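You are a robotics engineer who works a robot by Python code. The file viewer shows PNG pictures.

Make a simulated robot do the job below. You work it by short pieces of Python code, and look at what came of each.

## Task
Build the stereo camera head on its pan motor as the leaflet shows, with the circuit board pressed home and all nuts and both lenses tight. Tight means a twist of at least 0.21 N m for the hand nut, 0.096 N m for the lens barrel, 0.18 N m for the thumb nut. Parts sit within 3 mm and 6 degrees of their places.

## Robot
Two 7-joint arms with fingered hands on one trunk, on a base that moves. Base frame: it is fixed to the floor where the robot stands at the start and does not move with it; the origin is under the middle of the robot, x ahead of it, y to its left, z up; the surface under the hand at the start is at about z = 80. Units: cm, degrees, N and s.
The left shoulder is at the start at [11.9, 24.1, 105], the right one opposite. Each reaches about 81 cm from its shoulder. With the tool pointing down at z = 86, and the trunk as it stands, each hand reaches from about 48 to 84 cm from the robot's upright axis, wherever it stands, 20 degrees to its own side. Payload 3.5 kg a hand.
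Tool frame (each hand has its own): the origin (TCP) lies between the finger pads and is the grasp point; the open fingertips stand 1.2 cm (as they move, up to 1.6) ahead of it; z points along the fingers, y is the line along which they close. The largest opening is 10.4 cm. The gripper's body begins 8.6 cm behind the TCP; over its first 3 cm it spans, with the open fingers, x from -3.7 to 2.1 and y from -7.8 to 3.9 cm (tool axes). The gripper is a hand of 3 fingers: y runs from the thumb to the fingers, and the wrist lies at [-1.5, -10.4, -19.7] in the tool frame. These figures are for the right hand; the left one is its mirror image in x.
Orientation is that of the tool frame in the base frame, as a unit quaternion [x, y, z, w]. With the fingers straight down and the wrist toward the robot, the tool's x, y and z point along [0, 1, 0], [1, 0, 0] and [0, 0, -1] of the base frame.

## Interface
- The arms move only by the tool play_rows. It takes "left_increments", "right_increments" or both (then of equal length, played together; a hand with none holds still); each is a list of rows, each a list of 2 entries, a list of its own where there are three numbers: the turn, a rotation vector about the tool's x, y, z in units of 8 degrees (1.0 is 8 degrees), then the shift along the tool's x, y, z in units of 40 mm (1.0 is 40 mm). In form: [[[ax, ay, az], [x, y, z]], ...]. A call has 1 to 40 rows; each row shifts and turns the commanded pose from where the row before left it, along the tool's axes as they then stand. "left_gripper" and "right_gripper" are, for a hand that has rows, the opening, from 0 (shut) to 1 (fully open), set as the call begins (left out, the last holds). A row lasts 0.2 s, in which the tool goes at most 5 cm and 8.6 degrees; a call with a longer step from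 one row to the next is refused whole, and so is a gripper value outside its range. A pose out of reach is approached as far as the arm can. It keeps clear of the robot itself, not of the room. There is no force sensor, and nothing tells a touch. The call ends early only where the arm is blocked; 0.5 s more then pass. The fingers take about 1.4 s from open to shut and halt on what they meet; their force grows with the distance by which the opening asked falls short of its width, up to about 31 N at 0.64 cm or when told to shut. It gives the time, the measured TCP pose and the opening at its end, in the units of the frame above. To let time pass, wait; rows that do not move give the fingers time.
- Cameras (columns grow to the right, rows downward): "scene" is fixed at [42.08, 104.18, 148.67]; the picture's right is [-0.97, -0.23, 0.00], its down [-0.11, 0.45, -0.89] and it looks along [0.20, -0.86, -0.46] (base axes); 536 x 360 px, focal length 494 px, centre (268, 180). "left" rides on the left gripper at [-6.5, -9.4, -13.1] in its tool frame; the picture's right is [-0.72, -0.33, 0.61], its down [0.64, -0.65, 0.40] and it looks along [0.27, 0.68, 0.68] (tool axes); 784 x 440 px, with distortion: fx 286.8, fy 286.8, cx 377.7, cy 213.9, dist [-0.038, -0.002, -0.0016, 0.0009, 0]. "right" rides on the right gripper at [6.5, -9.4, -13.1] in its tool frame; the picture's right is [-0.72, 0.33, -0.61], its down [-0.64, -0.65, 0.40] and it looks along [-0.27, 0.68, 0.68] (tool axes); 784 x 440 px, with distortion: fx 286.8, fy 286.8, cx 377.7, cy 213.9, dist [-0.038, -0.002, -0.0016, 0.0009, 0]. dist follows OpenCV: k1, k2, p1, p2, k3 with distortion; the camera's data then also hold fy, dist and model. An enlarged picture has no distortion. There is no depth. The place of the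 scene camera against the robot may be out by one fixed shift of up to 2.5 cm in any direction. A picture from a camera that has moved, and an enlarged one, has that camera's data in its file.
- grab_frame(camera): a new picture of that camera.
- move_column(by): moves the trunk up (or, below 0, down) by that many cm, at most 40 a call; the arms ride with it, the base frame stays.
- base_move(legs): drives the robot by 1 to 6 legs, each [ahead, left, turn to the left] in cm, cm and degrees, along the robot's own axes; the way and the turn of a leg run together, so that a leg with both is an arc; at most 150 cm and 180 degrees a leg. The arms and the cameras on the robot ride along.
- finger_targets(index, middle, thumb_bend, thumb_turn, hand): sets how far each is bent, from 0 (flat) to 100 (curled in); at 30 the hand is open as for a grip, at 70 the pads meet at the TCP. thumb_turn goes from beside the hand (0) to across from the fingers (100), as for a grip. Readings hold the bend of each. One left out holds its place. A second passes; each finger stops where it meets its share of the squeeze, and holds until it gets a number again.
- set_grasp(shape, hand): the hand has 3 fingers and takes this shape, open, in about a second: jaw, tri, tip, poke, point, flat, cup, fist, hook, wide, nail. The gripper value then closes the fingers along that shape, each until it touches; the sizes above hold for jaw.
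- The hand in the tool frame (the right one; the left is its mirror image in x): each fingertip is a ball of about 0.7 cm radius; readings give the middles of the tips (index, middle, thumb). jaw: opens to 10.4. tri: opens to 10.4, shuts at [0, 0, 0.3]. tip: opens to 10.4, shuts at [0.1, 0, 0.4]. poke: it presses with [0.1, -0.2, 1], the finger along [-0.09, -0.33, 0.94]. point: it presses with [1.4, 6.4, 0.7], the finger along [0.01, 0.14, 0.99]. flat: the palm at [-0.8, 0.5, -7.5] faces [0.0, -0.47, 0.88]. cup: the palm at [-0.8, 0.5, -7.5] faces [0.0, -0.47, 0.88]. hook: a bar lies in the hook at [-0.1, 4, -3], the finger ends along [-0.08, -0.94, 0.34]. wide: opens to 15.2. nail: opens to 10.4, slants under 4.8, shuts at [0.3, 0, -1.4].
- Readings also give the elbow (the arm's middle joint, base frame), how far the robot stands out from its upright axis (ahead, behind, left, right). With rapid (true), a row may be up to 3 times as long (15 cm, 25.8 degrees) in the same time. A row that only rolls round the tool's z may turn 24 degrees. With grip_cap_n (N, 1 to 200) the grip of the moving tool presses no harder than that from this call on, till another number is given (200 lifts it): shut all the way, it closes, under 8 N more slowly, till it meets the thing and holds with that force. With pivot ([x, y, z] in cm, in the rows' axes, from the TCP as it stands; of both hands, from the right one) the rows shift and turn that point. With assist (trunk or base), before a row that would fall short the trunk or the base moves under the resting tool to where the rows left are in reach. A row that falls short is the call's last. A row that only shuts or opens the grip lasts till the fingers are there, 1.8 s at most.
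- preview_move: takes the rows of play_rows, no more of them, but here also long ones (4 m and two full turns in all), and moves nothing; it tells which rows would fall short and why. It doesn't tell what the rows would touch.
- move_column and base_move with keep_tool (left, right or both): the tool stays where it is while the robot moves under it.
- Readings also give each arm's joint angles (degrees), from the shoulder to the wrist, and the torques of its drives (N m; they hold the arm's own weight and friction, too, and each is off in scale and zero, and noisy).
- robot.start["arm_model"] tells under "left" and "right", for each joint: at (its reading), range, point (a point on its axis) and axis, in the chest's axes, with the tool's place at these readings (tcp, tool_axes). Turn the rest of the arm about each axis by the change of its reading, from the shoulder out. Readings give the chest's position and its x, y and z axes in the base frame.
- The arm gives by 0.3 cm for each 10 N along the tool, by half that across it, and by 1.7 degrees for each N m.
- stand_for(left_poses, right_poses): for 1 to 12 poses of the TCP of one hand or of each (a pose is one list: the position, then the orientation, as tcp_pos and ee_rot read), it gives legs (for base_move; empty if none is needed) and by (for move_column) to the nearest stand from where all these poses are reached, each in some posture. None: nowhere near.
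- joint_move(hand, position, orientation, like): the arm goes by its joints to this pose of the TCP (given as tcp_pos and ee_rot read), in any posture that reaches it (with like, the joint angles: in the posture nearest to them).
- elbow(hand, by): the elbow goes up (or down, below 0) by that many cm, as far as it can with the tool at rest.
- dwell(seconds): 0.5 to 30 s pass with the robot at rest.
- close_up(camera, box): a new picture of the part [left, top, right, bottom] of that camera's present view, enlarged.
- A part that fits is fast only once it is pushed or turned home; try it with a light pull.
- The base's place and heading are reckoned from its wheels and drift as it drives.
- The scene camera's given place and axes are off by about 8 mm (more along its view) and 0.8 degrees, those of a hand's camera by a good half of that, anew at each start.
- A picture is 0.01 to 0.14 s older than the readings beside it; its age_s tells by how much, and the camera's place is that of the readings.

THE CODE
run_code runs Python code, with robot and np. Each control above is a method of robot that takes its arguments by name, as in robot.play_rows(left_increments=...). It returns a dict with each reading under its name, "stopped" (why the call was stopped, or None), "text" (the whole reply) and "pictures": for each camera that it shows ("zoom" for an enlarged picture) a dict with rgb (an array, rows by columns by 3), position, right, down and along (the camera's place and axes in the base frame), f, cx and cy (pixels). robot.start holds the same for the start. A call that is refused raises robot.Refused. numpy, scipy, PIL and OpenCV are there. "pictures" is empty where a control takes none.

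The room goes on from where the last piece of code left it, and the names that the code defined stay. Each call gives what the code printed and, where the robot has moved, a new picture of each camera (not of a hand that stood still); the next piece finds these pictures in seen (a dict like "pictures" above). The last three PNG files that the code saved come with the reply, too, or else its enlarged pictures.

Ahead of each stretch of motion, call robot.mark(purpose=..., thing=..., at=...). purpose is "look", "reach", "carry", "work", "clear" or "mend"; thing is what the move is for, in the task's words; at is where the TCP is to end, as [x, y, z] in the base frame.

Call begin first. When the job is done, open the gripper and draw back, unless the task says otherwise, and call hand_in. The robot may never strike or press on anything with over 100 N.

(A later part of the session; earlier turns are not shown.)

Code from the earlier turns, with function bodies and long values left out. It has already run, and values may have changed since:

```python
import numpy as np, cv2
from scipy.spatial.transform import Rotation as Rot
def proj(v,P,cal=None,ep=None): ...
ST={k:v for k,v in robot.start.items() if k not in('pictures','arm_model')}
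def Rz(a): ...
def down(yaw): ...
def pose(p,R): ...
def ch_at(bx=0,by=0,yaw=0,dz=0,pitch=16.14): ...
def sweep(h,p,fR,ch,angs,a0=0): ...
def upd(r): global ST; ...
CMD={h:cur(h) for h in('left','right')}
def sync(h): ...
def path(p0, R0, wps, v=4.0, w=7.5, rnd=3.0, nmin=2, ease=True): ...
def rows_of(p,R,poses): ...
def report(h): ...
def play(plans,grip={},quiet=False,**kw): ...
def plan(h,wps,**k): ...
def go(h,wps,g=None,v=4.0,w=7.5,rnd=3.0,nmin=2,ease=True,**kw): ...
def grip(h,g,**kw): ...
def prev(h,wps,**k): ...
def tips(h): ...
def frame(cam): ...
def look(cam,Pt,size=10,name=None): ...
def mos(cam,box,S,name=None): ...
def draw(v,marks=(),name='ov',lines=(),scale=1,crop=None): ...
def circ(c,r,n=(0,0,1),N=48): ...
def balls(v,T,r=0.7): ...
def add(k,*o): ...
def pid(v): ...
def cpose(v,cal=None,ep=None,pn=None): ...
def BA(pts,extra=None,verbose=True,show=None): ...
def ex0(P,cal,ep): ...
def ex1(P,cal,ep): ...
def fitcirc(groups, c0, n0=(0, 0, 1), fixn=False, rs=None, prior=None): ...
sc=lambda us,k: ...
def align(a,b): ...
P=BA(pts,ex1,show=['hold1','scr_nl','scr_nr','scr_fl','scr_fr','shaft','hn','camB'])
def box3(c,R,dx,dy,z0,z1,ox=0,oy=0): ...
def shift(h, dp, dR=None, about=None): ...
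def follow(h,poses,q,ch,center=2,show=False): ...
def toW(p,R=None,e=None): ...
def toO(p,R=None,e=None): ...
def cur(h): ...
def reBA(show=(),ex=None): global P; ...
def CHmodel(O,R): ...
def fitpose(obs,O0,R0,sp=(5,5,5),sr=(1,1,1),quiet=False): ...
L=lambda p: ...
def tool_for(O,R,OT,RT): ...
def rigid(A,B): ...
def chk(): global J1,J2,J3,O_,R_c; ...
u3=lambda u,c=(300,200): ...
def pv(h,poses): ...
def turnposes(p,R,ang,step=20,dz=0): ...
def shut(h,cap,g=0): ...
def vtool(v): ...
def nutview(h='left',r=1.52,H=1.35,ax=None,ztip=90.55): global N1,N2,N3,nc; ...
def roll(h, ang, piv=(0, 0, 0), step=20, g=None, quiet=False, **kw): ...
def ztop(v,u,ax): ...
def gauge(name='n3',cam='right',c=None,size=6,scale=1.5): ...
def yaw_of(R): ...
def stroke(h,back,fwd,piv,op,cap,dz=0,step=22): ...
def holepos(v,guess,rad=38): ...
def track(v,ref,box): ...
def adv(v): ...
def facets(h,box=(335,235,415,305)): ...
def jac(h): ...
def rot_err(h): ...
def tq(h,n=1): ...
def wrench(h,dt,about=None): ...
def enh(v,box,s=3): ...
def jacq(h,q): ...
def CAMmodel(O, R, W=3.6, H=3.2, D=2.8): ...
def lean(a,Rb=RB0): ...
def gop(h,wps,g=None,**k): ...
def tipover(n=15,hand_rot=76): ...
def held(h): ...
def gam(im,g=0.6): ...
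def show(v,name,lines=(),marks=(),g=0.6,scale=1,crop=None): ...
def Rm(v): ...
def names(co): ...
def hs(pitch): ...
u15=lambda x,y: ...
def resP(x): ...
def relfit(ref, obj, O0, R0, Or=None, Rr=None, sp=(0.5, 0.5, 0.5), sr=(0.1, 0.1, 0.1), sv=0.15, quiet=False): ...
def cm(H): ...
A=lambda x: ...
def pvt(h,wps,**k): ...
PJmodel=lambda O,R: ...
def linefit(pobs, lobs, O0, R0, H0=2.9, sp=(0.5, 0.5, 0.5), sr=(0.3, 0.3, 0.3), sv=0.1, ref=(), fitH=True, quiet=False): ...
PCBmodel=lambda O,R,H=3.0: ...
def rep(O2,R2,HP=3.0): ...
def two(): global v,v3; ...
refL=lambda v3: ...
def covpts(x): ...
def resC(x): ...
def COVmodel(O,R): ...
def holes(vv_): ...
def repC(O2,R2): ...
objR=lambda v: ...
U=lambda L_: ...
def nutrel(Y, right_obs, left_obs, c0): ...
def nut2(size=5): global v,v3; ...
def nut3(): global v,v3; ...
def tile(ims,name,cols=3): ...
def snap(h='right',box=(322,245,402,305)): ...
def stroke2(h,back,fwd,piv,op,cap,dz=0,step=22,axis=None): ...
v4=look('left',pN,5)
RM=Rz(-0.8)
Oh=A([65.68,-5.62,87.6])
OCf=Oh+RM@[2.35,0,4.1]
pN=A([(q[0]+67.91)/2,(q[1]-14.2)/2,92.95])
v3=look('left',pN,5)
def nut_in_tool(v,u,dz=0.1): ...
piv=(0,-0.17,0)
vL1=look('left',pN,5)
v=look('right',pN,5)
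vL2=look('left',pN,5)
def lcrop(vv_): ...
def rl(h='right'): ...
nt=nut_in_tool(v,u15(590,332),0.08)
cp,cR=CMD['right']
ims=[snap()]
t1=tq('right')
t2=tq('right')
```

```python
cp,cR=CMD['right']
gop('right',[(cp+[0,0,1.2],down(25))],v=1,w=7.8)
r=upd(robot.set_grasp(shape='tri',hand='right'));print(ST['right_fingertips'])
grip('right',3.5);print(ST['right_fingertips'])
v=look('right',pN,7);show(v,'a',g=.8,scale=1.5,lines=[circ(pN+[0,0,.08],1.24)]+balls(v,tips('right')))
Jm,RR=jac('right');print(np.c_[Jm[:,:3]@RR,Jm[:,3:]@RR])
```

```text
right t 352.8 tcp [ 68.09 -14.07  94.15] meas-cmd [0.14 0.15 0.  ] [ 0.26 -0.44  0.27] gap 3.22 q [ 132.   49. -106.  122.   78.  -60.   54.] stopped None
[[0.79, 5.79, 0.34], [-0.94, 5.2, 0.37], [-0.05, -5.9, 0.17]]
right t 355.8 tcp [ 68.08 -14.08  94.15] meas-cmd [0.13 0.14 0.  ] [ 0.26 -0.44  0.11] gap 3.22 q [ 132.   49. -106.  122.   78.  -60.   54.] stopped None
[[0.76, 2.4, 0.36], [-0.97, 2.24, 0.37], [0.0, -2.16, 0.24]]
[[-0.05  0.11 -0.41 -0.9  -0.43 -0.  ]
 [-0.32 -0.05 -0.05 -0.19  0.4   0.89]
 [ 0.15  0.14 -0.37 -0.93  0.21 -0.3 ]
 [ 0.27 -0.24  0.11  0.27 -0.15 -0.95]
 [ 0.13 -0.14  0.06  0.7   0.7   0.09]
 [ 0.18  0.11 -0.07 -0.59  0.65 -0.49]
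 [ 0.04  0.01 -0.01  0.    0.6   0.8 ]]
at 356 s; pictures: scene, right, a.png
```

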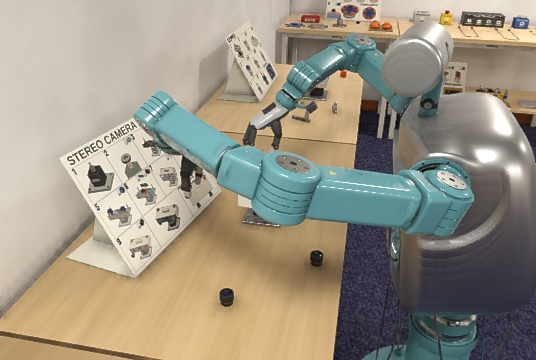

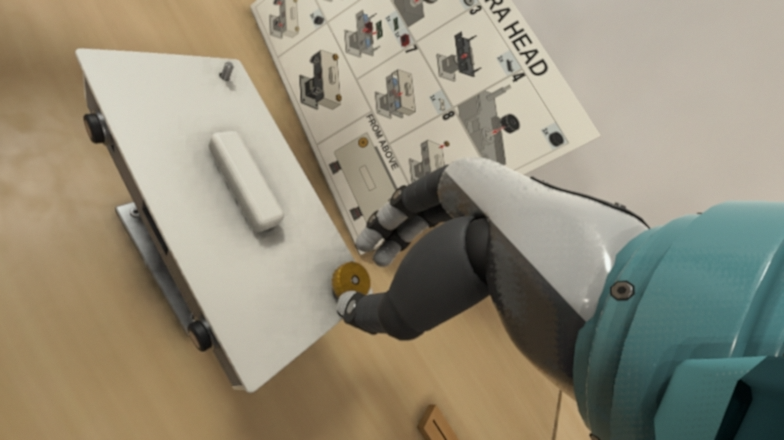

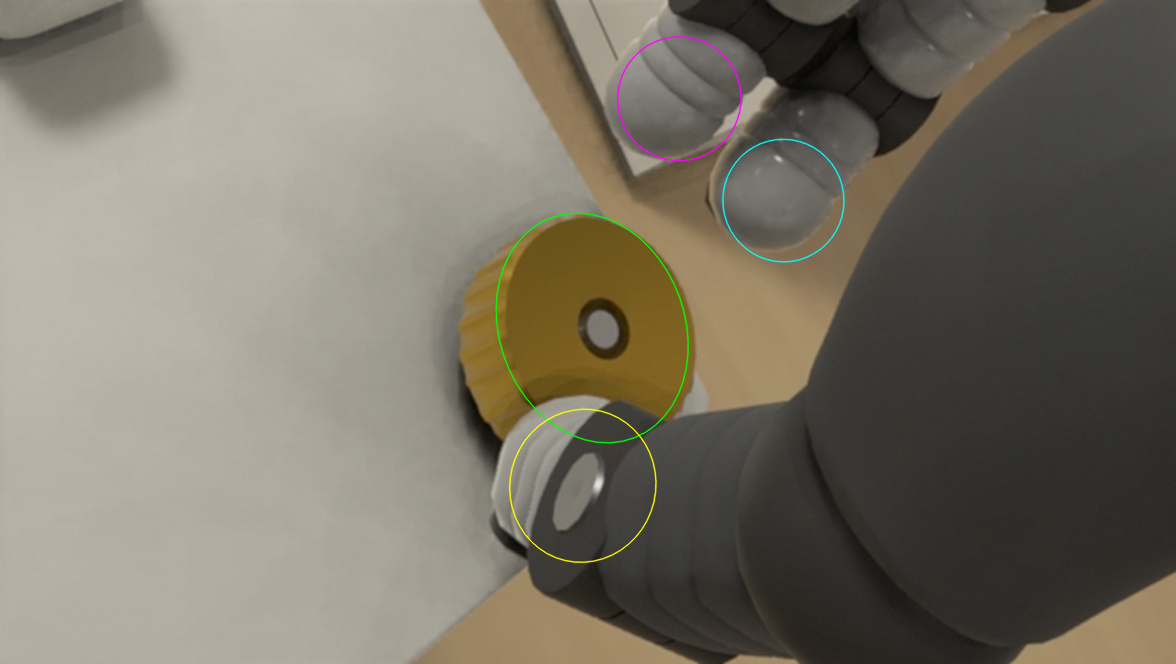

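```python
nt=nut_in_tool(v,u15(603,329),1.12);print(nt)
cp,cR=CMD['right']
p1=cp+cR@[nt[0]+0.1,nt[1]-0.2,0]
gop('right',[(p1+[0,0,-0.2],cR),(p1+[0,0,-1.1],cR)],v=0.6,rnd=.1)
print(rl(),tq('right'));ims=[snap()]
shut('right',25);ims.append(snap());print(rl(),tq('right'))
piv3=(-0.1,0.2,0)
for k in range(4):
    r=roll('right',8,piv3,step=5,quiet=True);ims.append(snap());f=ST['right_fingertips'];print(ST['right_finger_gap'],f,rl(),tq('right'))
tile(ims,'a',3)
```

```text
[-0.03 -0.12  1.12]
right t 356.9 tcp [ 67.71 -14.09  93.1 ] meas-cmd [0.08 0.2  0.05] [ 0.17 -0.38  0.11] gap 3.34 q [ 131.   50. -106.  124.   76.  -60.   55.] stopped None
(np.float64(-0.11297466415285223), array([ 0.14,  0.16, -0.05])) [10.3  -0.78  4.97 -1.16 -0.27  0.34  0.1 ]
right t 358.3 tcp [ 67.69 -14.08  93.06] meas-cmd [0.06 0.21 0.01] [ 0.32 -0.34  0.11] gap 1.71 q [ 131.   50. -106.  124.   76.  -60.   55.] stopped None
[[0.92, 1.57, 0.38], [-0.9, 1.47, 0.27], [-0.02, -1.64, 0.34]]
(np.float64(-0.1129745134665505), array([ 0.16,  0.15, -0.01])) [10.54  0.54  5.15 -1.3  -0.52  0.44  0.09]
1.58 [[0.92, 1.57, 0.38], [-0.9, 1.47, 0.27], [-0.17, -1.57, 0.35]] (np.float64(-0.035454762082233006), array([0.18, 0.13, 0.  ])) [11.33 -0.23  5.39 -1.47 -0.95  0.25  0.16]
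1.58 [[0.92, 1.57, 0.38], [-0.9, 1.47, 0.27], [-0.17, -1.57, 0.35]] (np.float64(-0.35608062040115257), array([ 0.17,  0.06, -0.01])) [10.59 -0.09  4.81 -1.7  -0.74  0.12  0.09]
1.58 [[0.92, 1.57, 0.38], [-0.9, 1.47, 0.27], [-0.17, -1.57, 0.35]] (np.float64(0.07765940001549375), array([ 0.13,  0.1 , -0.02])) [11.12 -0.09  5.19 -1.61 -0.56  0.05  0.15]
1.47 [[1.01, 1.49, 0.4], [-0.88, 1.39, 0.24], [-0.14, -1.62, 0.35]] (np.float64(0.02088630570754839), array([ 0.1 ,  0.1 , -0.03])) [11.44  0.02  5.05 -1.35 -0.84  0.07  0.21]
at 361 s; pictures: scene, right, a.png
```

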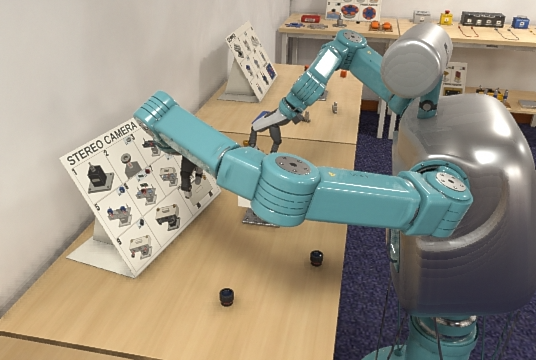

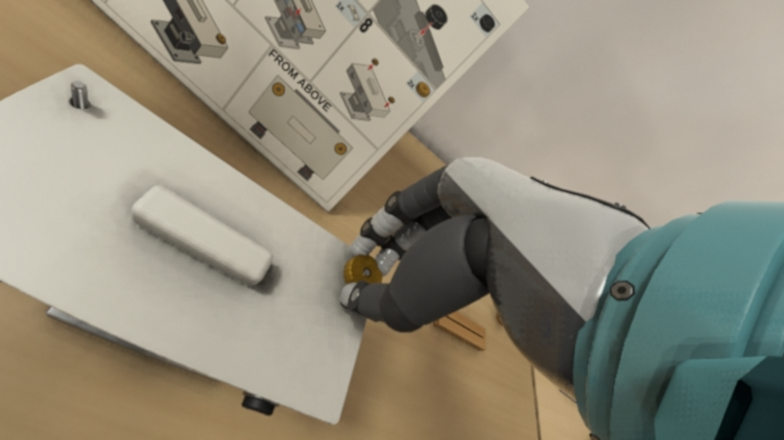

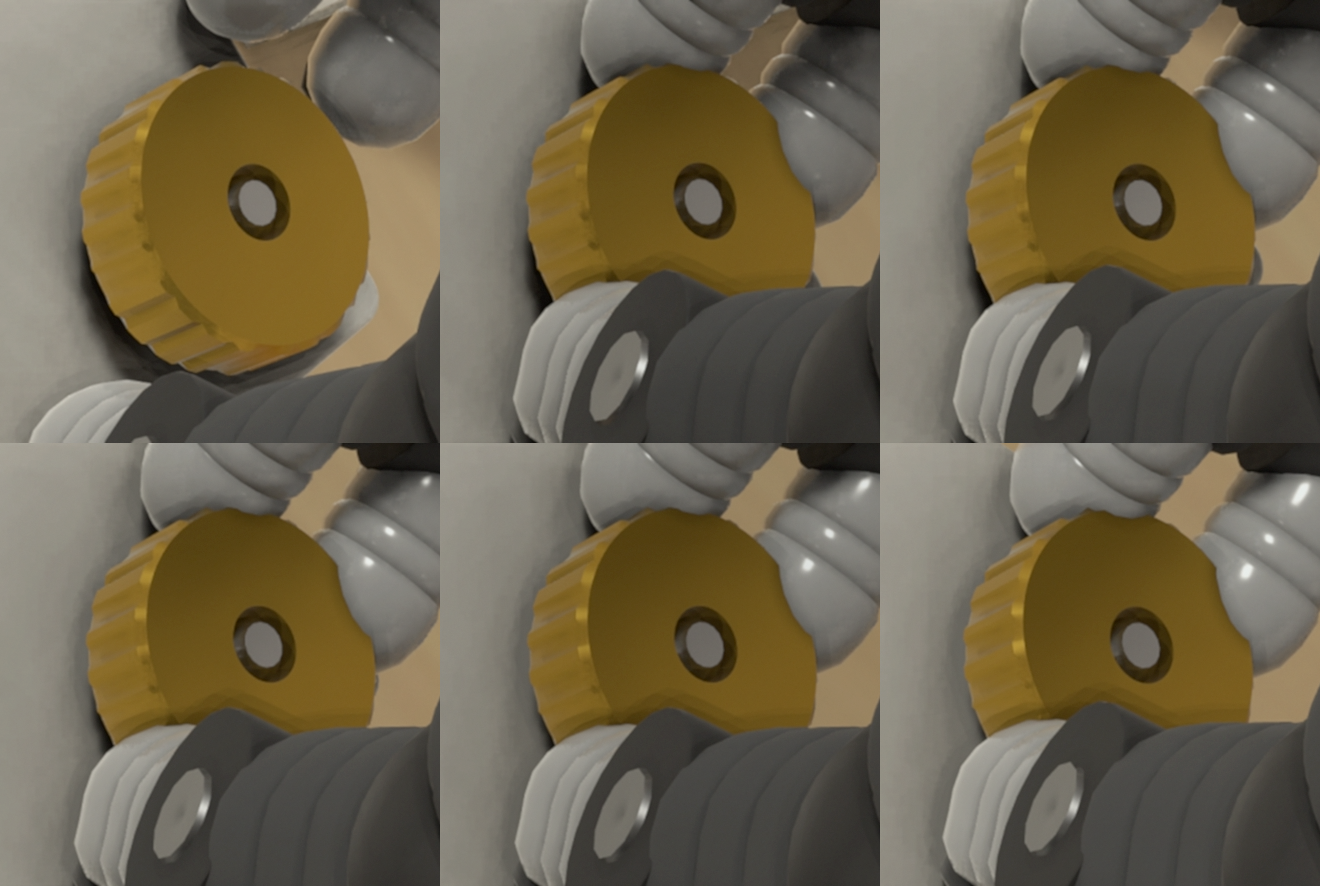

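```python
ims=[]
for k in range(3):
    r=roll('right',11,piv3,step=6,quiet=True);ims.append(snap());f=ST['right_fingertips'];print(ST['right_finger_gap'],f,rl(),tq('right'))
    if f[2][0]<-0.6: break
tile(ims,'a',3)
```

```text
1.46 [[1.0, 1.47, 0.4], [-0.88, 1.39, 0.24], [-0.14, -1.62, 0.35]] (np.float64(0.029073793623177198), array([ 0.22,  0.13, -0.07])) [11.54  0.49  4.82 -1.87 -0.94  0.27  0.26]
1.46 [[1.0, 1.47, 0.4], [-0.88, 1.39, 0.24], [-0.14, -1.62, 0.35]] (np.float64(-0.03207157015230186), array([ 0.22,  0.08, -0.06])) [10.74  0.64  4.44 -2.09 -0.92  0.04  0.23]
1.46 [[0.86, 1.5, 0.38], [-0.96, 1.5, 0.3], [-0.14, -1.62, 0.35]] (np.float64(-0.15683227015092416), array([ 0.21, -0.02, -0.06])) [11.51  1.12  4.31 -2.01 -0.77 -0.12  0.15]
at 364 s; pictures: scene, right, a.png
```

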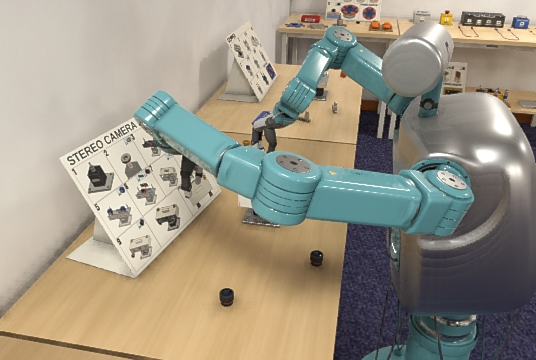

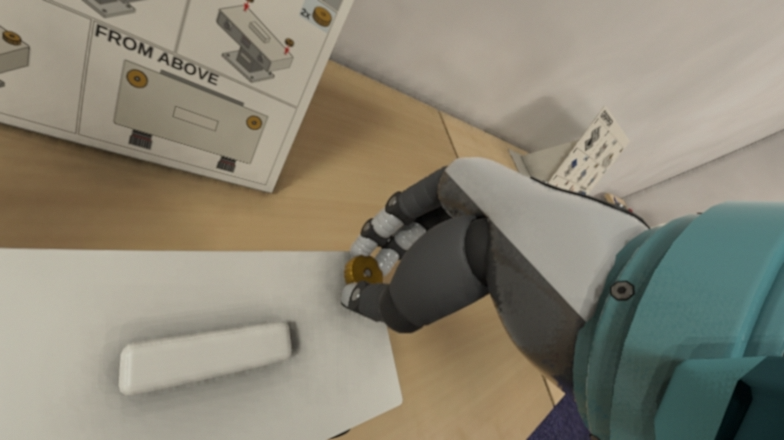

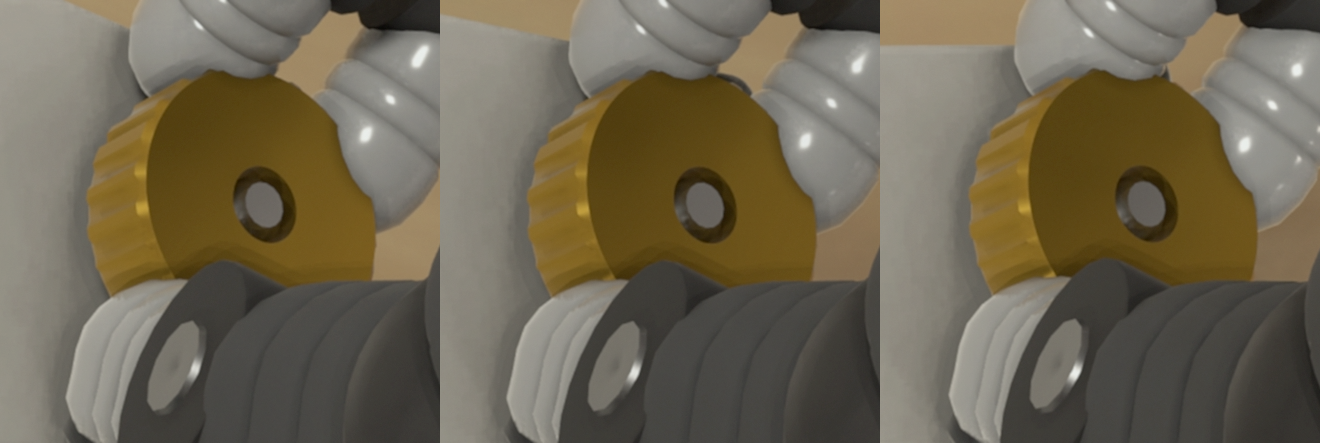

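```python
ims=[]
for k in range(2):
    r=roll('right',27,piv3,step=10,quiet=True);ims.append(snap());f=ST['right_fingertips'];print(ST['right_finger_gap'],f,rl(),tq('right'))
    if f[2][0]<-0.5: break
print(yaw_of(cur('right')[1]),cur('right')[0])
tile(ims,'a',2)
v3=look('left',pN,5);show(v3,'b',g=.8,scale=1.5);
```

```text
1.49 [[0.86, 1.5, 0.38], [-0.96, 1.5, 0.3], [-0.14, -1.62, 0.35]] (np.float64(-0.13134761930988487), array([ 0.02, -0.11,  0.18])) [11.07  3.12  3.18 -2.09 -0.36 -0.45  0.18]
1.49 [[0.84, 1.41, 0.38], [-0.96, 1.5, 0.3], [-0.14, -1.62, 0.35]] (np.float64(-0.051366631379993824), array([-0.05, -0.37, -0.07])) [12.07  2.45  2.86 -2.36 -0.48 -0.06  0.22]
-93.94825874121757 [ 67.94 -13.73  93.12]
at 366 s; pictures: scene, right, a.png, b.png
```

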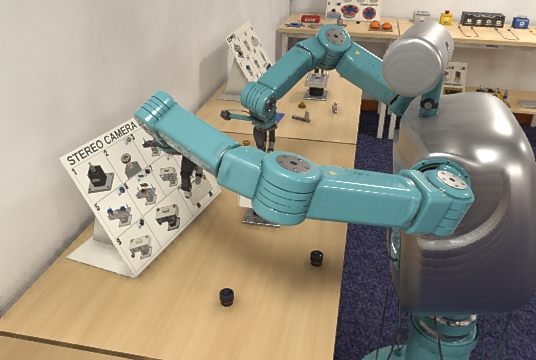

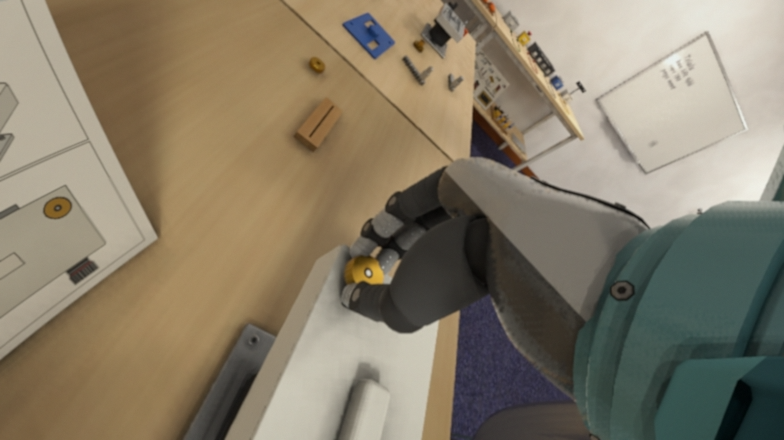

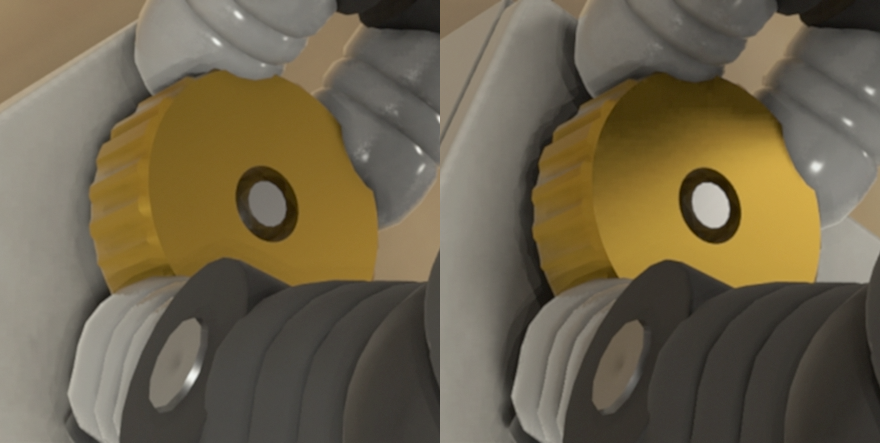

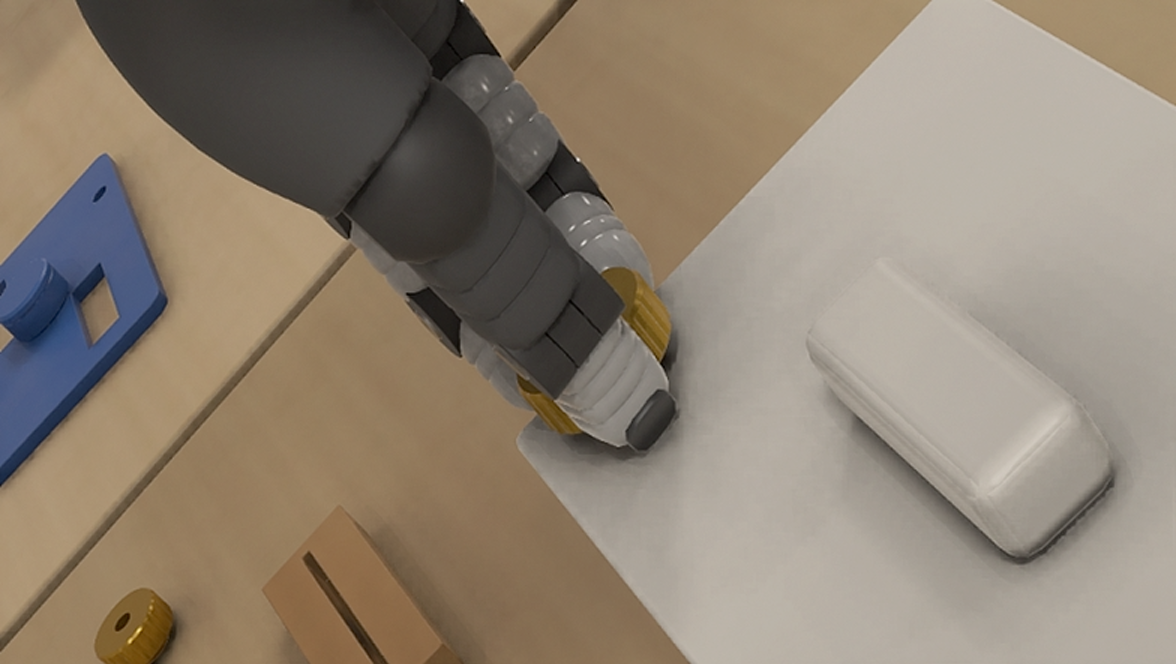

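```python
def rollrows(ang,step):
    for n in range(1,60):
        k=np.arange(n)+1.0;wt=np.minimum(1,np.minimum(k,n+1-k)/2.0)
        if abs(ang)*wt.max()/wt.sum()<=step: break
    return [[[0,0,float(ang*x/wt.sum()/8)],[0,0,0]] for x in wt]
def back(h,ang,piv,op,lift=0.4,dp=(0,0,0),step=22):
    # open, draw back a little, roll back, come in again (dp: world shift on the way in)
    grip(h,op,quiet=True)
    p,R=CMD[h];pv_=A([piv[0],piv[1],0]);R2_=R@Rz(-ang)
    rows=([[[0,0,0],[0,0,-lift/4]]] if lift else [])+rollrows(-ang,step)
    last=(R2_.T@A(dp)+[0,0,lift])/4
    if np.abs(last).max()>1e-6: rows+=[[[0,0,0],last.tolist()]]
    r=upd(robot.play_rows(**{h+'_increments':rows},pivot=pv_.tolist()))
    if r['stopped'] or 'short' in r['text']: sync(h);raise RuntimeError(r['text'][-400:])
    CMD[h]=(p+R@pv_-R2_@pv_+A(dp),R2_)
def stat(h='right'):
    a,b=rl(h);f=ST[h+'_fingertips'];print('t',ST['time'],'gap',ST[h+'_finger_gap'],f,'lag %.2f'%a,b,'tq',tq(h)[3:])
def turn(h,ang,piv,step=20):
    r=roll(h,ang,piv,step=step,quiet=True)
    if r['stopped'] or 'short' in r['text']: sync(h);raise RuntimeError(r['text'][-400:])
    stat(h)
print(CMD['right'][0]+CMD['right'][1]@A(piv3))
back('right',205,piv3,3.3,dp=(0,0.06,0));stat();ims=[snap()]
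grip('right',0,grip_cap_n=11,quiet=True);stat();ims.append(snap())
turn('right',105,piv3);ims.append(snap())
if ST['right_fingertips'][2][0]>-0.4: turn('right',100,piv3);ims.append(snap())
tile(ims,'a',2)
```

```text
[ 67.85 -14.29  93.05]
t 370.7 gap 3.2 [[0.95, 2.3, 0.4], [-0.87, 2.32, 0.43], [-0.04, -2.45, 0.33]] lag -0.27 [-0.14  0.09  0.07] tq [-0.11  0.4   0.02  0.06]
t 371.8 gap 1.78 [[0.87, 1.68, 0.35], [-0.86, 1.79, 0.4], [-0.06, -1.56, 0.24]] lag -0.15 [-0.12  0.09  0.06] tq [-0.11  0.19  0.11  0.05]
t 373.8 gap 1.69 [[0.93, 1.57, 0.46], [-0.87, 1.51, 0.33], [-0.29, -1.53, 0.28]] lag 0.21 [0.04 0.06 0.01] tq [-1.   -0.31  0.97  0.29]
t 375.4 gap 1.48 [[0.85, 1.63, 0.48], [-0.87, 1.34, 0.31], [0.02, -1.61, 0.24]] lag -0.17 [-0.07 -0.11 -0.03] tq [-3.4  -1.71 -0.05  0.44]
at 375 s; pictures: scene, a.png
```

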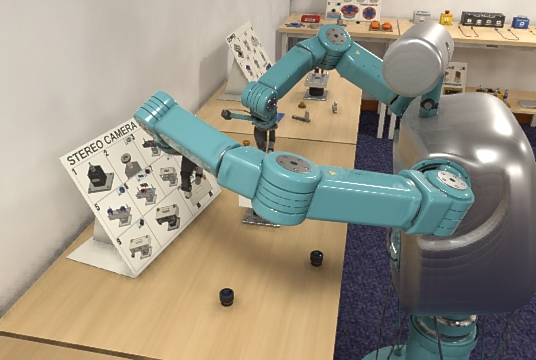

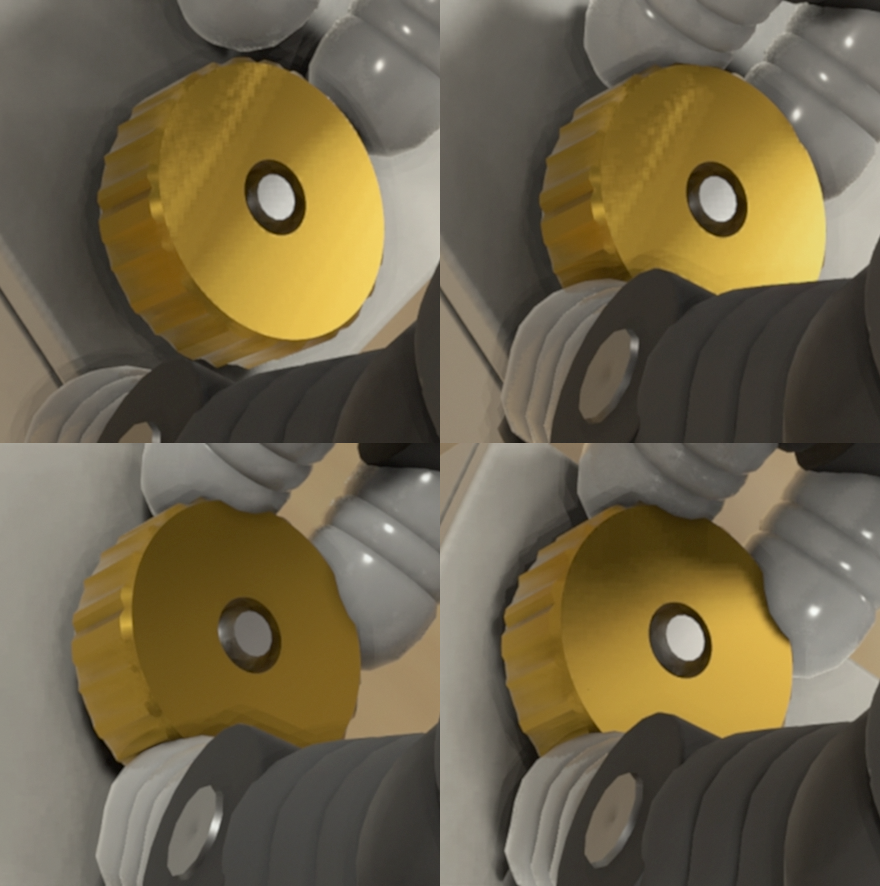

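```python
t1=tq('right')
grip('right',3.3,quiet=True);wrench('right',t1-tq('right'),about=pN);stat()
back('right',75,piv3,3.3);stat();t0=tq('right')
grip('right',0,grip_cap_n=25,quiet=True);stat();ims=[snap()]
for k in range(5):
    turn('right',6,piv3,step=4);ims.append(snap())
    if ST['right_fingertips'][2][0]<-0.7: break
tile(ims,'a',3)
```

```text
F [ 7.07 -1.57 -1.1 ] M [-0.01  0.06 -0.07] twist about tool z 0.07 +- 0.08 res [-0.1  -0.09 -0.01 -0.17  0.02 -0.02 -0.  ]
t 376.9 gap 3.62 [[0.89, 2.43, 0.38], [-0.87, 2.41, 0.31], [-0.02, -2.49, 0.28]] lag -0.05 [-0.06 -0.12 -0.04] tq [-1.67 -0.28 -0.43  0.16]
t 379.2 gap 3.42 [[0.89, 2.43, 0.38], [-0.87, 2.41, 0.31], [-0.07, -2.52, 0.35]] lag -0.15 [0.25 0.05 0.02] tq [-1.21 -0.51 -0.09  0.05]
t 380.2 gap 1.89 [[0.84, 1.84, 0.49], [-0.84, 1.86, 0.39], [0.03, -1.69, 0.27]] lag -0.15 [ 0.22  0.02 -0.01] tq [-1.25 -0.58 -0.05  0.16]
t 380.9 gap 1.61 [[0.89, 1.52, 0.37], [-0.99, 1.6, 0.48], [-0.02, -1.46, 0.21]] lag -0.36 [0.28 0.04 0.07] tq [-0.99  0.21 -0.4   0.08]
t 381.8 gap 1.62 [[0.89, 1.52, 0.37], [-0.99, 1.6, 0.48], [-0.02, -1.46, 0.21]] lag -0.03 [ 0.32 -0.    0.01] tq [-0.88  0.39 -0.44  0.07]
t 382.6 gap 1.62 [[0.94, 1.37, 0.44], [-0.99, 1.6, 0.48], [-0.02, -1.46, 0.21]] lag -0.28 [ 0.29 -0.04  0.02] tq [-0.59  0.39 -0.77 -0.04]
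t 383.4 gap 1.62 [[0.94, 1.37, 0.44], [-0.99, 1.6, 0.48], [-0.02, -1.46, 0.21]] lag -0.23 [ 0.32 -0.06  0.02] tq [-1.21  0.26 -0.01  0.12]
t 384.2 gap 1.59 [[0.94, 1.37, 0.44], [-0.99, 1.6, 0.48], [-0.02, -1.46, 0.21]] lag -0.17 [ 0.29 -0.04  0.02] tq [-1.21  0.28 -0.4   0.09]
at 384 s; pictures: scene, right, a.png
```

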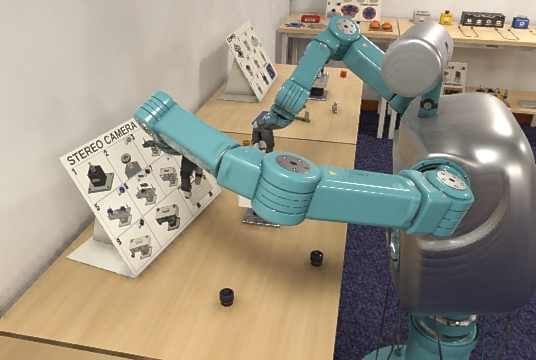

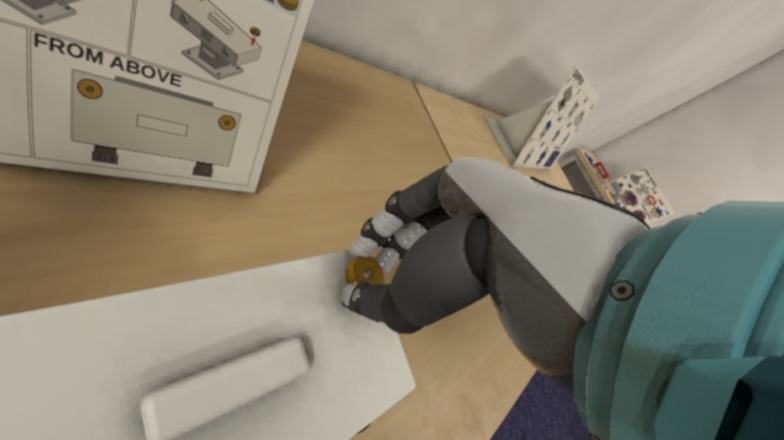

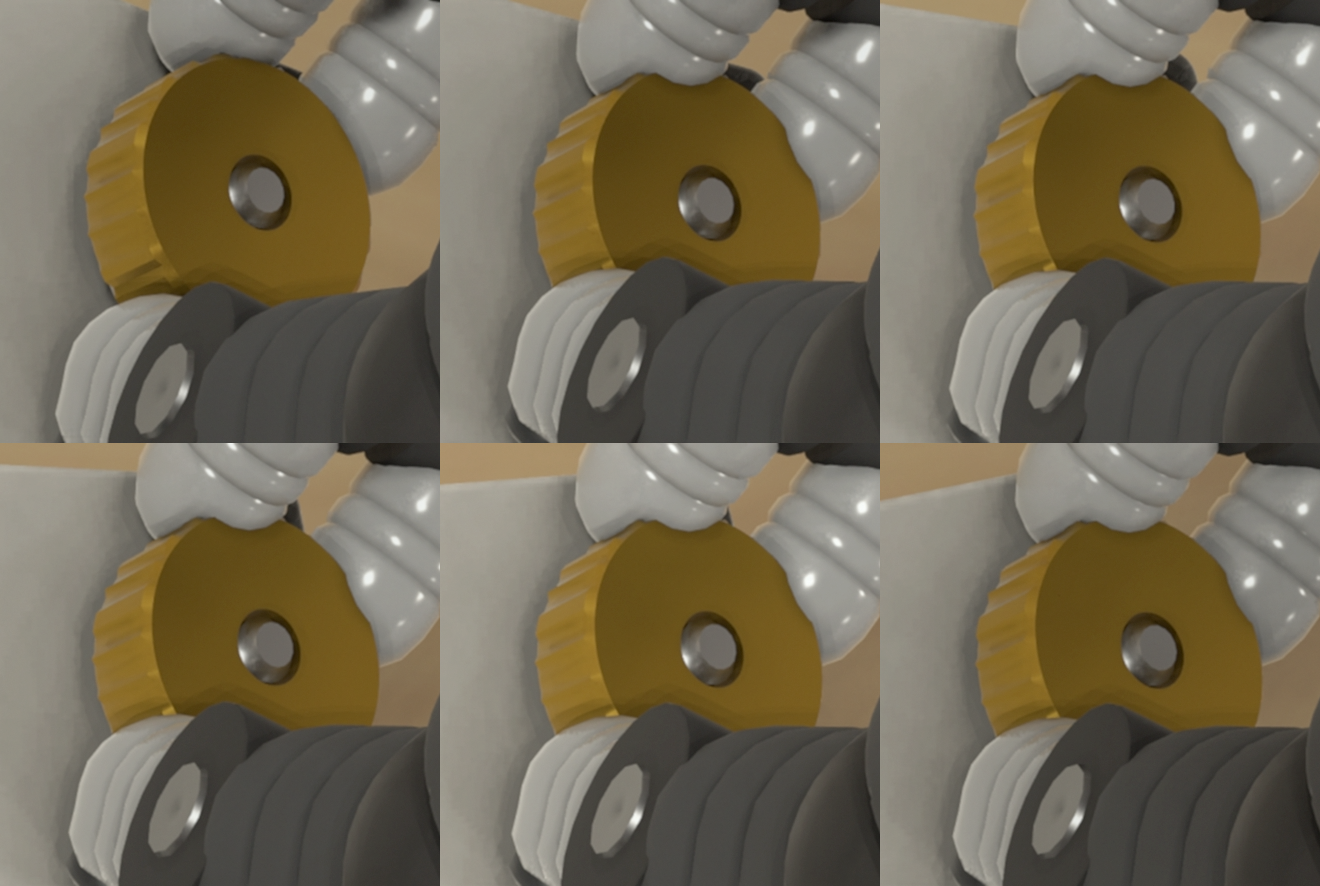

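```python
ims=[]
turn('right',45,piv3,step=12);ims.append(snap())
ok=ST['right_fingertips'][2][0]>-0.4
if ok:
    back('right',180,piv3,3.3,dp=(0,0,-0.03));stat()
    v3=look('left',pN,5);show(v3,'b',g=.7,scale=1.5)
    grip('right',0,grip_cap_n=22,quiet=True);stat();ims.append(snap())
    for k in range(4):
        turn('right',45,piv3,step=12);ims.append(snap())
        f=ST['right_fingertips']
        if f[2][0]<-0.4 or rl()[0]<-0.6: break
tile(ims,'a',3);print(yaw_of(cur('right')[1]))
```

```text
t 385.6 gap 1.59 [[0.86, 1.44, 0.3], [-0.99, 1.6, 0.48], [-0.08, -1.57, 0.22]] lag 0.06 [ 0.17 -0.34 -0.01] tq [-1.4   0.37 -0.37  0.13]
t 389.9 gap 3.3 [[0.84, 2.36, 0.32], [-0.94, 2.41, 0.49], [-0.05, -2.49, 0.24]] lag -0.17 [-0.04  0.31  0.05] tq [-0.08  0.21  0.38  0.16]
t 391.5 gap 1.76 [[0.93, 1.57, 0.34], [-0.98, 1.78, 0.43], [0.07, -1.39, 0.25]] lag -0.05 [-0.07  0.31  0.08] tq [-1.31 -0.38  0.3   0.06]
t 392.9 gap 1.66 [[0.95, 1.51, 0.29], [-1.02, 1.82, 0.41], [-0.09, -1.47, 0.17]] lag -0.18 [0.12 0.27 0.01] tq [-2.04 -0.84  0.12  0.03]
t 394.2 gap 1.72 [[0.86, 1.45, 0.29], [-1.0, 1.67, 0.26], [-0.09, -1.47, 0.17]] lag -0.30 [ 0.35 -0.03 -0.04] tq [-2.17 -0.59 -0.64  0.18]
t 395.5 gap 1.68 [[0.99, 1.44, 0.31], [-1.0, 1.67, 0.26], [-0.09, -1.47, 0.17]] lag -0.17 [ 0.3  -0.23  0.06] tq [-2.05 -0.36 -0.87  0.25]
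t 396.9 gap 1.65 [[0.92, 1.29, 0.34], [-0.85, 1.71, 0.42], [-0.22, -1.54, 0.23]] lag -0.63 [ 0.16 -0.28  0.02] tq [-1.4   0.26 -1.02  0.34]
-93.37229595688916
at 397 s; pictures: scene, right, b.png, a.png
```

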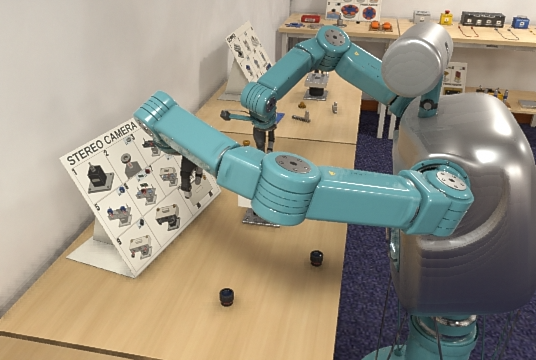

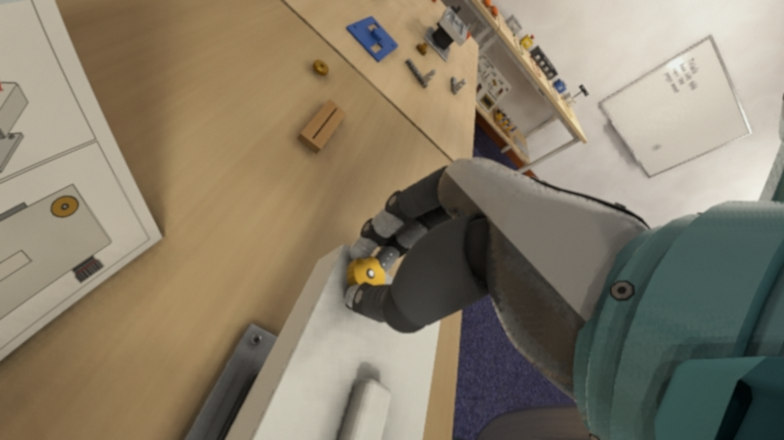

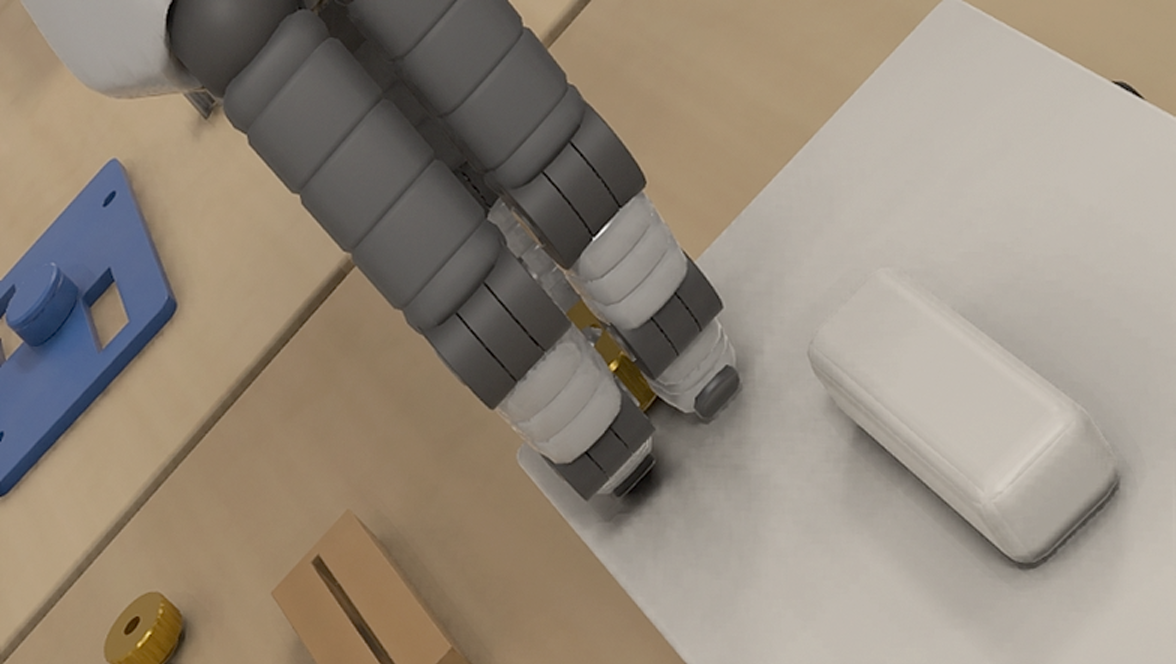

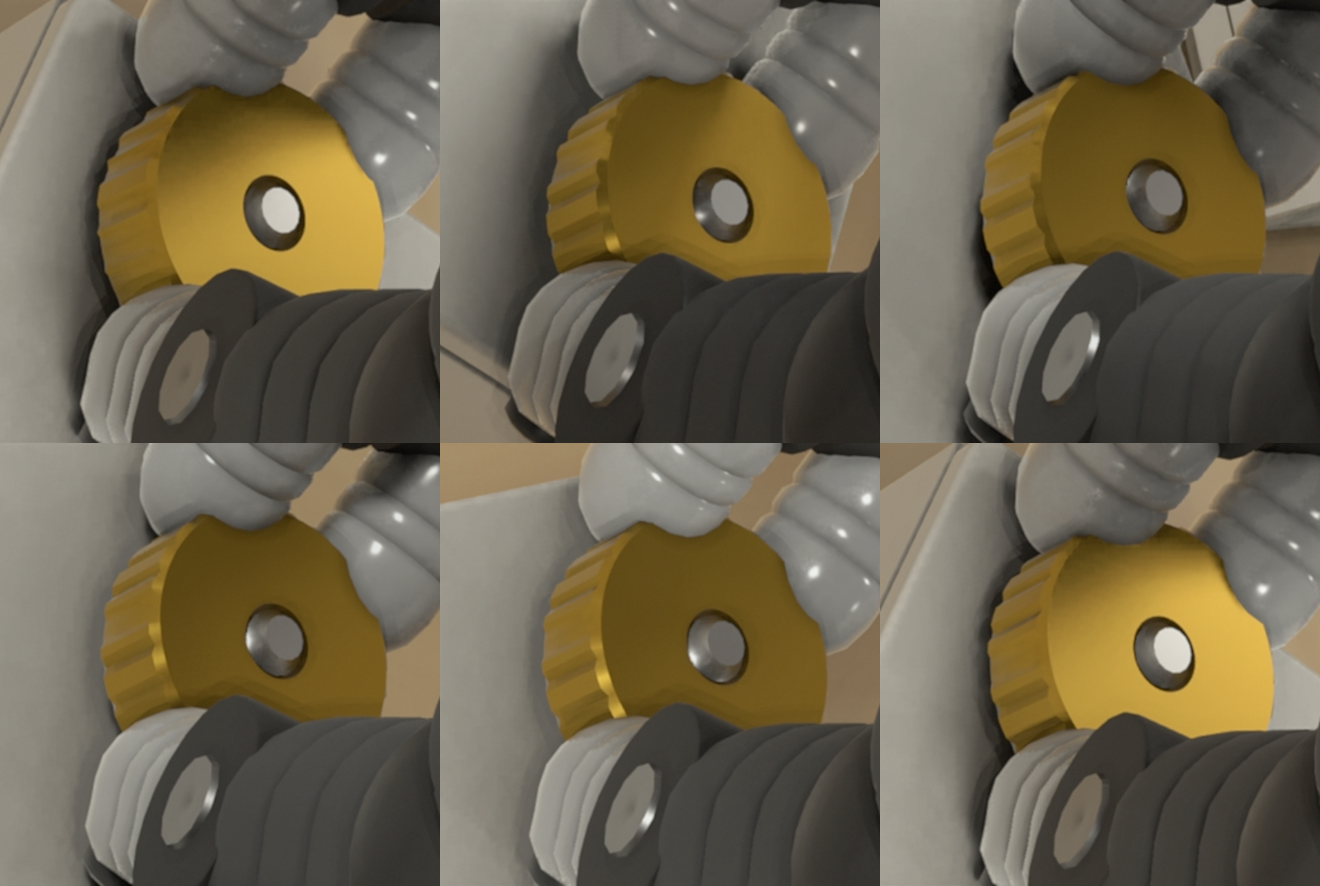

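```python
t1=tq('right')
grip('right',3.3,quiet=True);wrench('right',t1-tq('right'),about=pN);stat()
back('right',80,piv3,3.3,dp=(0,0.03,0));stat()
shut('right',25);stat();ims=[snap()]
for k in range(5):
    turn('right',6.5,piv3,step=4);ims.append(snap())
    if ST['right_fingertips'][2][0]<-0.7: break
tile(ims,'a',3)
```

```text
F [-2.76 -2.48 -1.09] M [-0.16  0.04 -0.37] twist about tool z 0.37 +- 0.09 res [-0.21 -0.62 -0.08 -0.3  -0.01 -0.09 -0.  ]
t 398.4 gap 3.65 [[0.92, 2.43, 0.39], [-0.94, 2.37, 0.4], [0.13, -2.82, 0.35]] lag -0.28 [-0.03 -0.17 -0.02] tq [-1.62 -0.26 -0.1   0.13]
t 401.0 gap 3.37 [[0.92, 2.43, 0.39], [-0.94, 2.37, 0.4], [0.04, -2.41, 0.27]] lag -0.46 [ 0.22  0.03 -0.01] tq [-0.83 -0.34  0.1   0.08]
right t 402.4 tcp [ 67.73 -13.64  93.12] meas-cmd [0.05 0.42 0.1 ] [ 0.21 -0.27  0.55] gap 1.88 q [ 141.   34. -116.  123.   75.  -77.  104.] stopped None
[[0.75, 1.66, 0.4], [-0.89, 1.76, 0.31], [-0.01, -1.53, 0.35]]
t 402.4 gap 1.88 [[0.75, 1.66, 0.4], [-0.89, 1.76, 0.31], [-0.01, -1.53, 0.35]] lag -0.55 [ 0.42 -0.05 -0.1 ] tq [-1.93 -0.66 -0.2   0.13]
t 403.3 gap 1.63 [[0.8, 1.52, 0.43], [-0.89, 1.76, 0.31], [0.15, -1.27, 0.3]] lag -0.91 [ 0.42 -0.02 -0.04] tq [-2.15 -0.58 -0.8  -0.02]
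t 404.2 gap 1.61 [[0.83, 1.43, 0.38], [-0.89, 1.76, 0.31], [-0.12, -1.44, 0.3]] lag -0.55 [ 0.53 -0.07 -0.08] tq [-1.97 -0.38 -1.42  0.03]
t 404.8 gap 1.6 [[0.77, 1.34, 0.36], [-0.9, 1.93, 0.32], [-0.25, -1.41, 0.28]] lag -1.19 [ 0.51 -0.17 -0.06] tq [-1.72 -0.05 -1.67 -0.04]
t 405.6 gap 1.67 [[0.82, 1.23, 0.24], [-0.9, 1.93, 0.32], [-0.45, -1.45, 0.17]] lag -1.24 [ 0.64 -0.08  0.02] tq [-2.05 -0.17 -1.82  0.12]
t 406.3 gap 1.67 [[0.92, 1.16, 0.33], [-0.9, 1.93, 0.32], [-0.45, -1.45, 0.17]] lag -1.22 [ 0.57 -0.14  0.02] tq [-2.36 -0.51 -1.79  0.18]
at 406 s; pictures: scene, right, a.png
```

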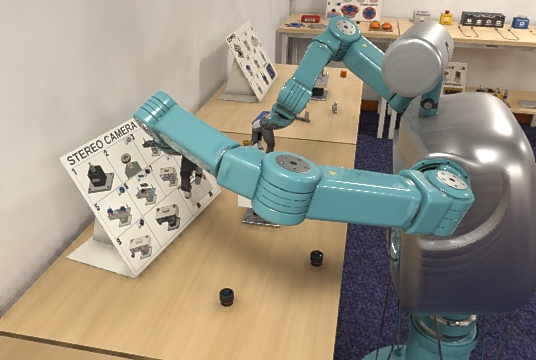

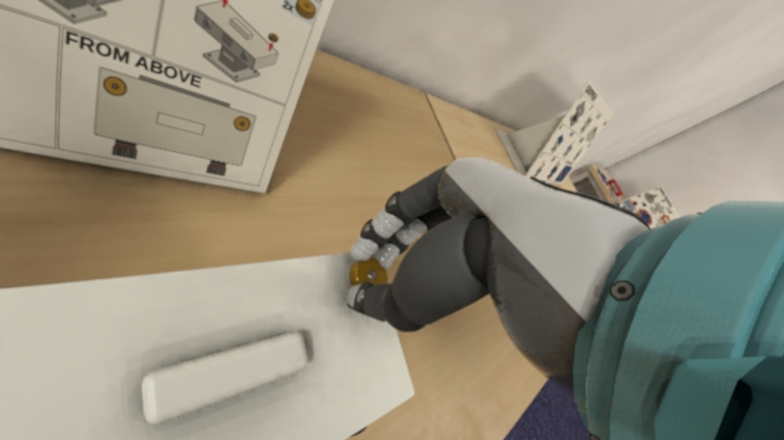

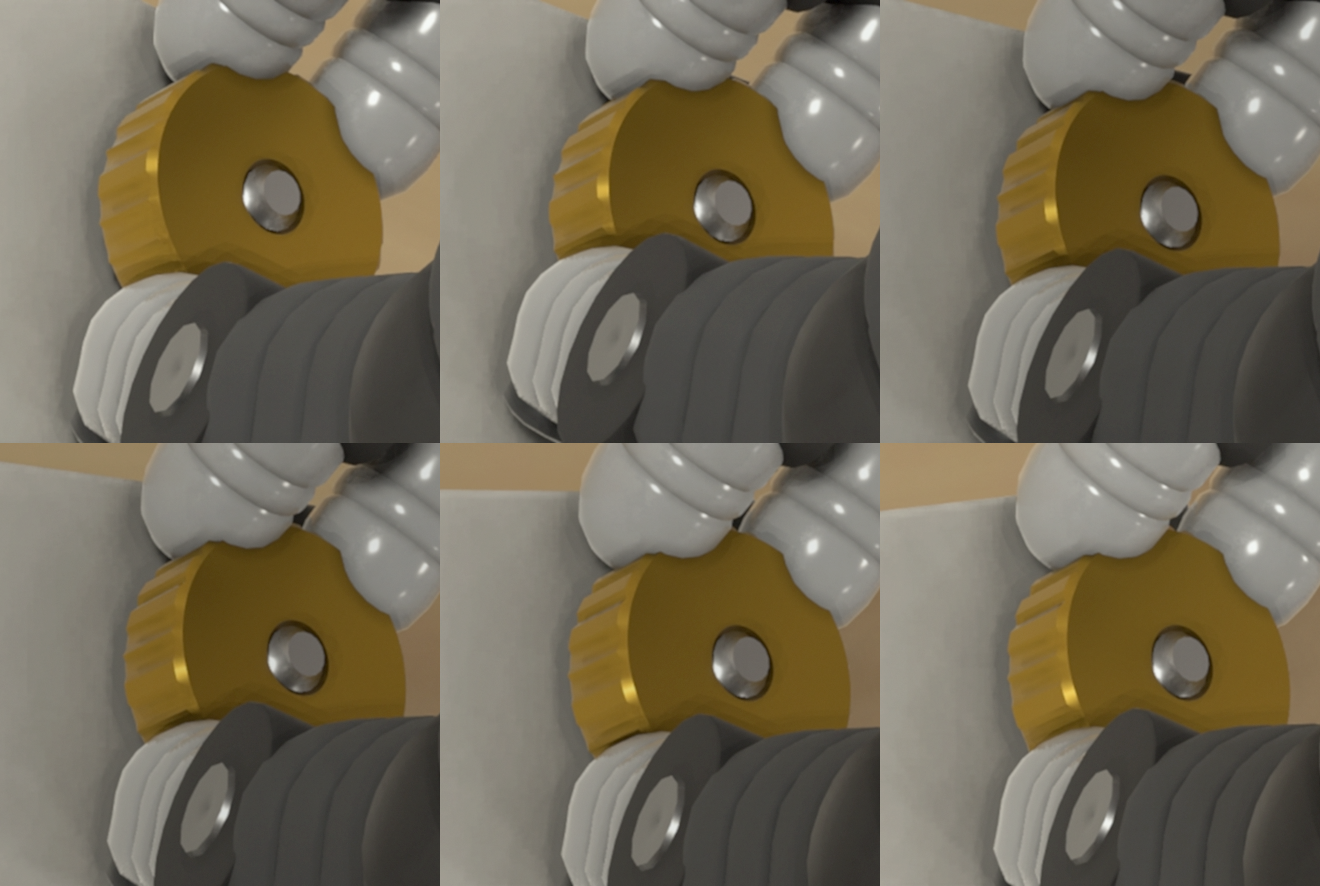

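```python
t1=tq('right')
grip('right',3.4,quiet=True);wrench('right',t1-tq('right'),about=pN);stat()
cp,cR=CMD['right']
T2=A([82.25,-48.6,80])
robot.mark(purpose='reach',thing='thumb nut',at=(T2+[0,0,1.2]).tolist())
Rn=down(-10)
wps=[(cp+[0,0,3],cR),(A([76,-33,93]),down(-25)),(T2+[0,0,7],Rn),(T2+[0,0,3.8],Rn)]
lp=A([66,27,99])
psR=plan('right',wps,v=4,w=7.5);psL=plan('left',[(lp,down(-85))],v=1.2)
pv('right',psR);pv('left',psL);print(len(psR),len(psL))
play({'right':psR,'left':psL},{'right':4.0})
v=look('right',T2+[0,0,1],6);show(v,'a',g=.8,scale=1.5,lines=[circ(T2+[0,0,1.2],1.25),circ(T2,1.25)])
v3=look('left',Oh+[0,0,4],22);show(v3,'b',g=.8,scale=1.5,lines=COVmodel(OCf,RM),marks=[P[k] for k in ['scr_nl','scr_fl']]);
```

```text
F [ 0.23 -6.9   1.29] M [-0.07 -0.05 -0.23] twist about tool z 0.23 +- 0.09 res [ 0.3  -0.42 -0.29  0.05 -0.    0.    0.  ]
t 407.8 gap 3.83 [[0.97, 2.41, 0.43], [-0.85, 2.44, 0.41], [0.11, -2.78, 0.23]] lag -0.39 [ 0.22 -0.07 -0.03] tq [-1.82 -0.33 -0.07  0.09]
every row is in reach
every row is in reach
13 14
right t 411.3 tcp [ 82.59 -48.28  83.57] meas-cmd [ 0.34  0.32 -0.23] [ 0.31 -0.19  0.13] gap 3.78 q [ 122.   60. -118.   72.   87.  -44.   26.] stopped None
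left t 411.3 tcp [66.15 27.04 99.01] meas-cmd [0.15 0.04 0.01] [ 0.01 -0.23 -0.46] gap 4.31 q [129.  63. -95.  95. 131. -82. -51.] stopped None
at 411 s; pictures: scene, right, left, a.png, b.png
```

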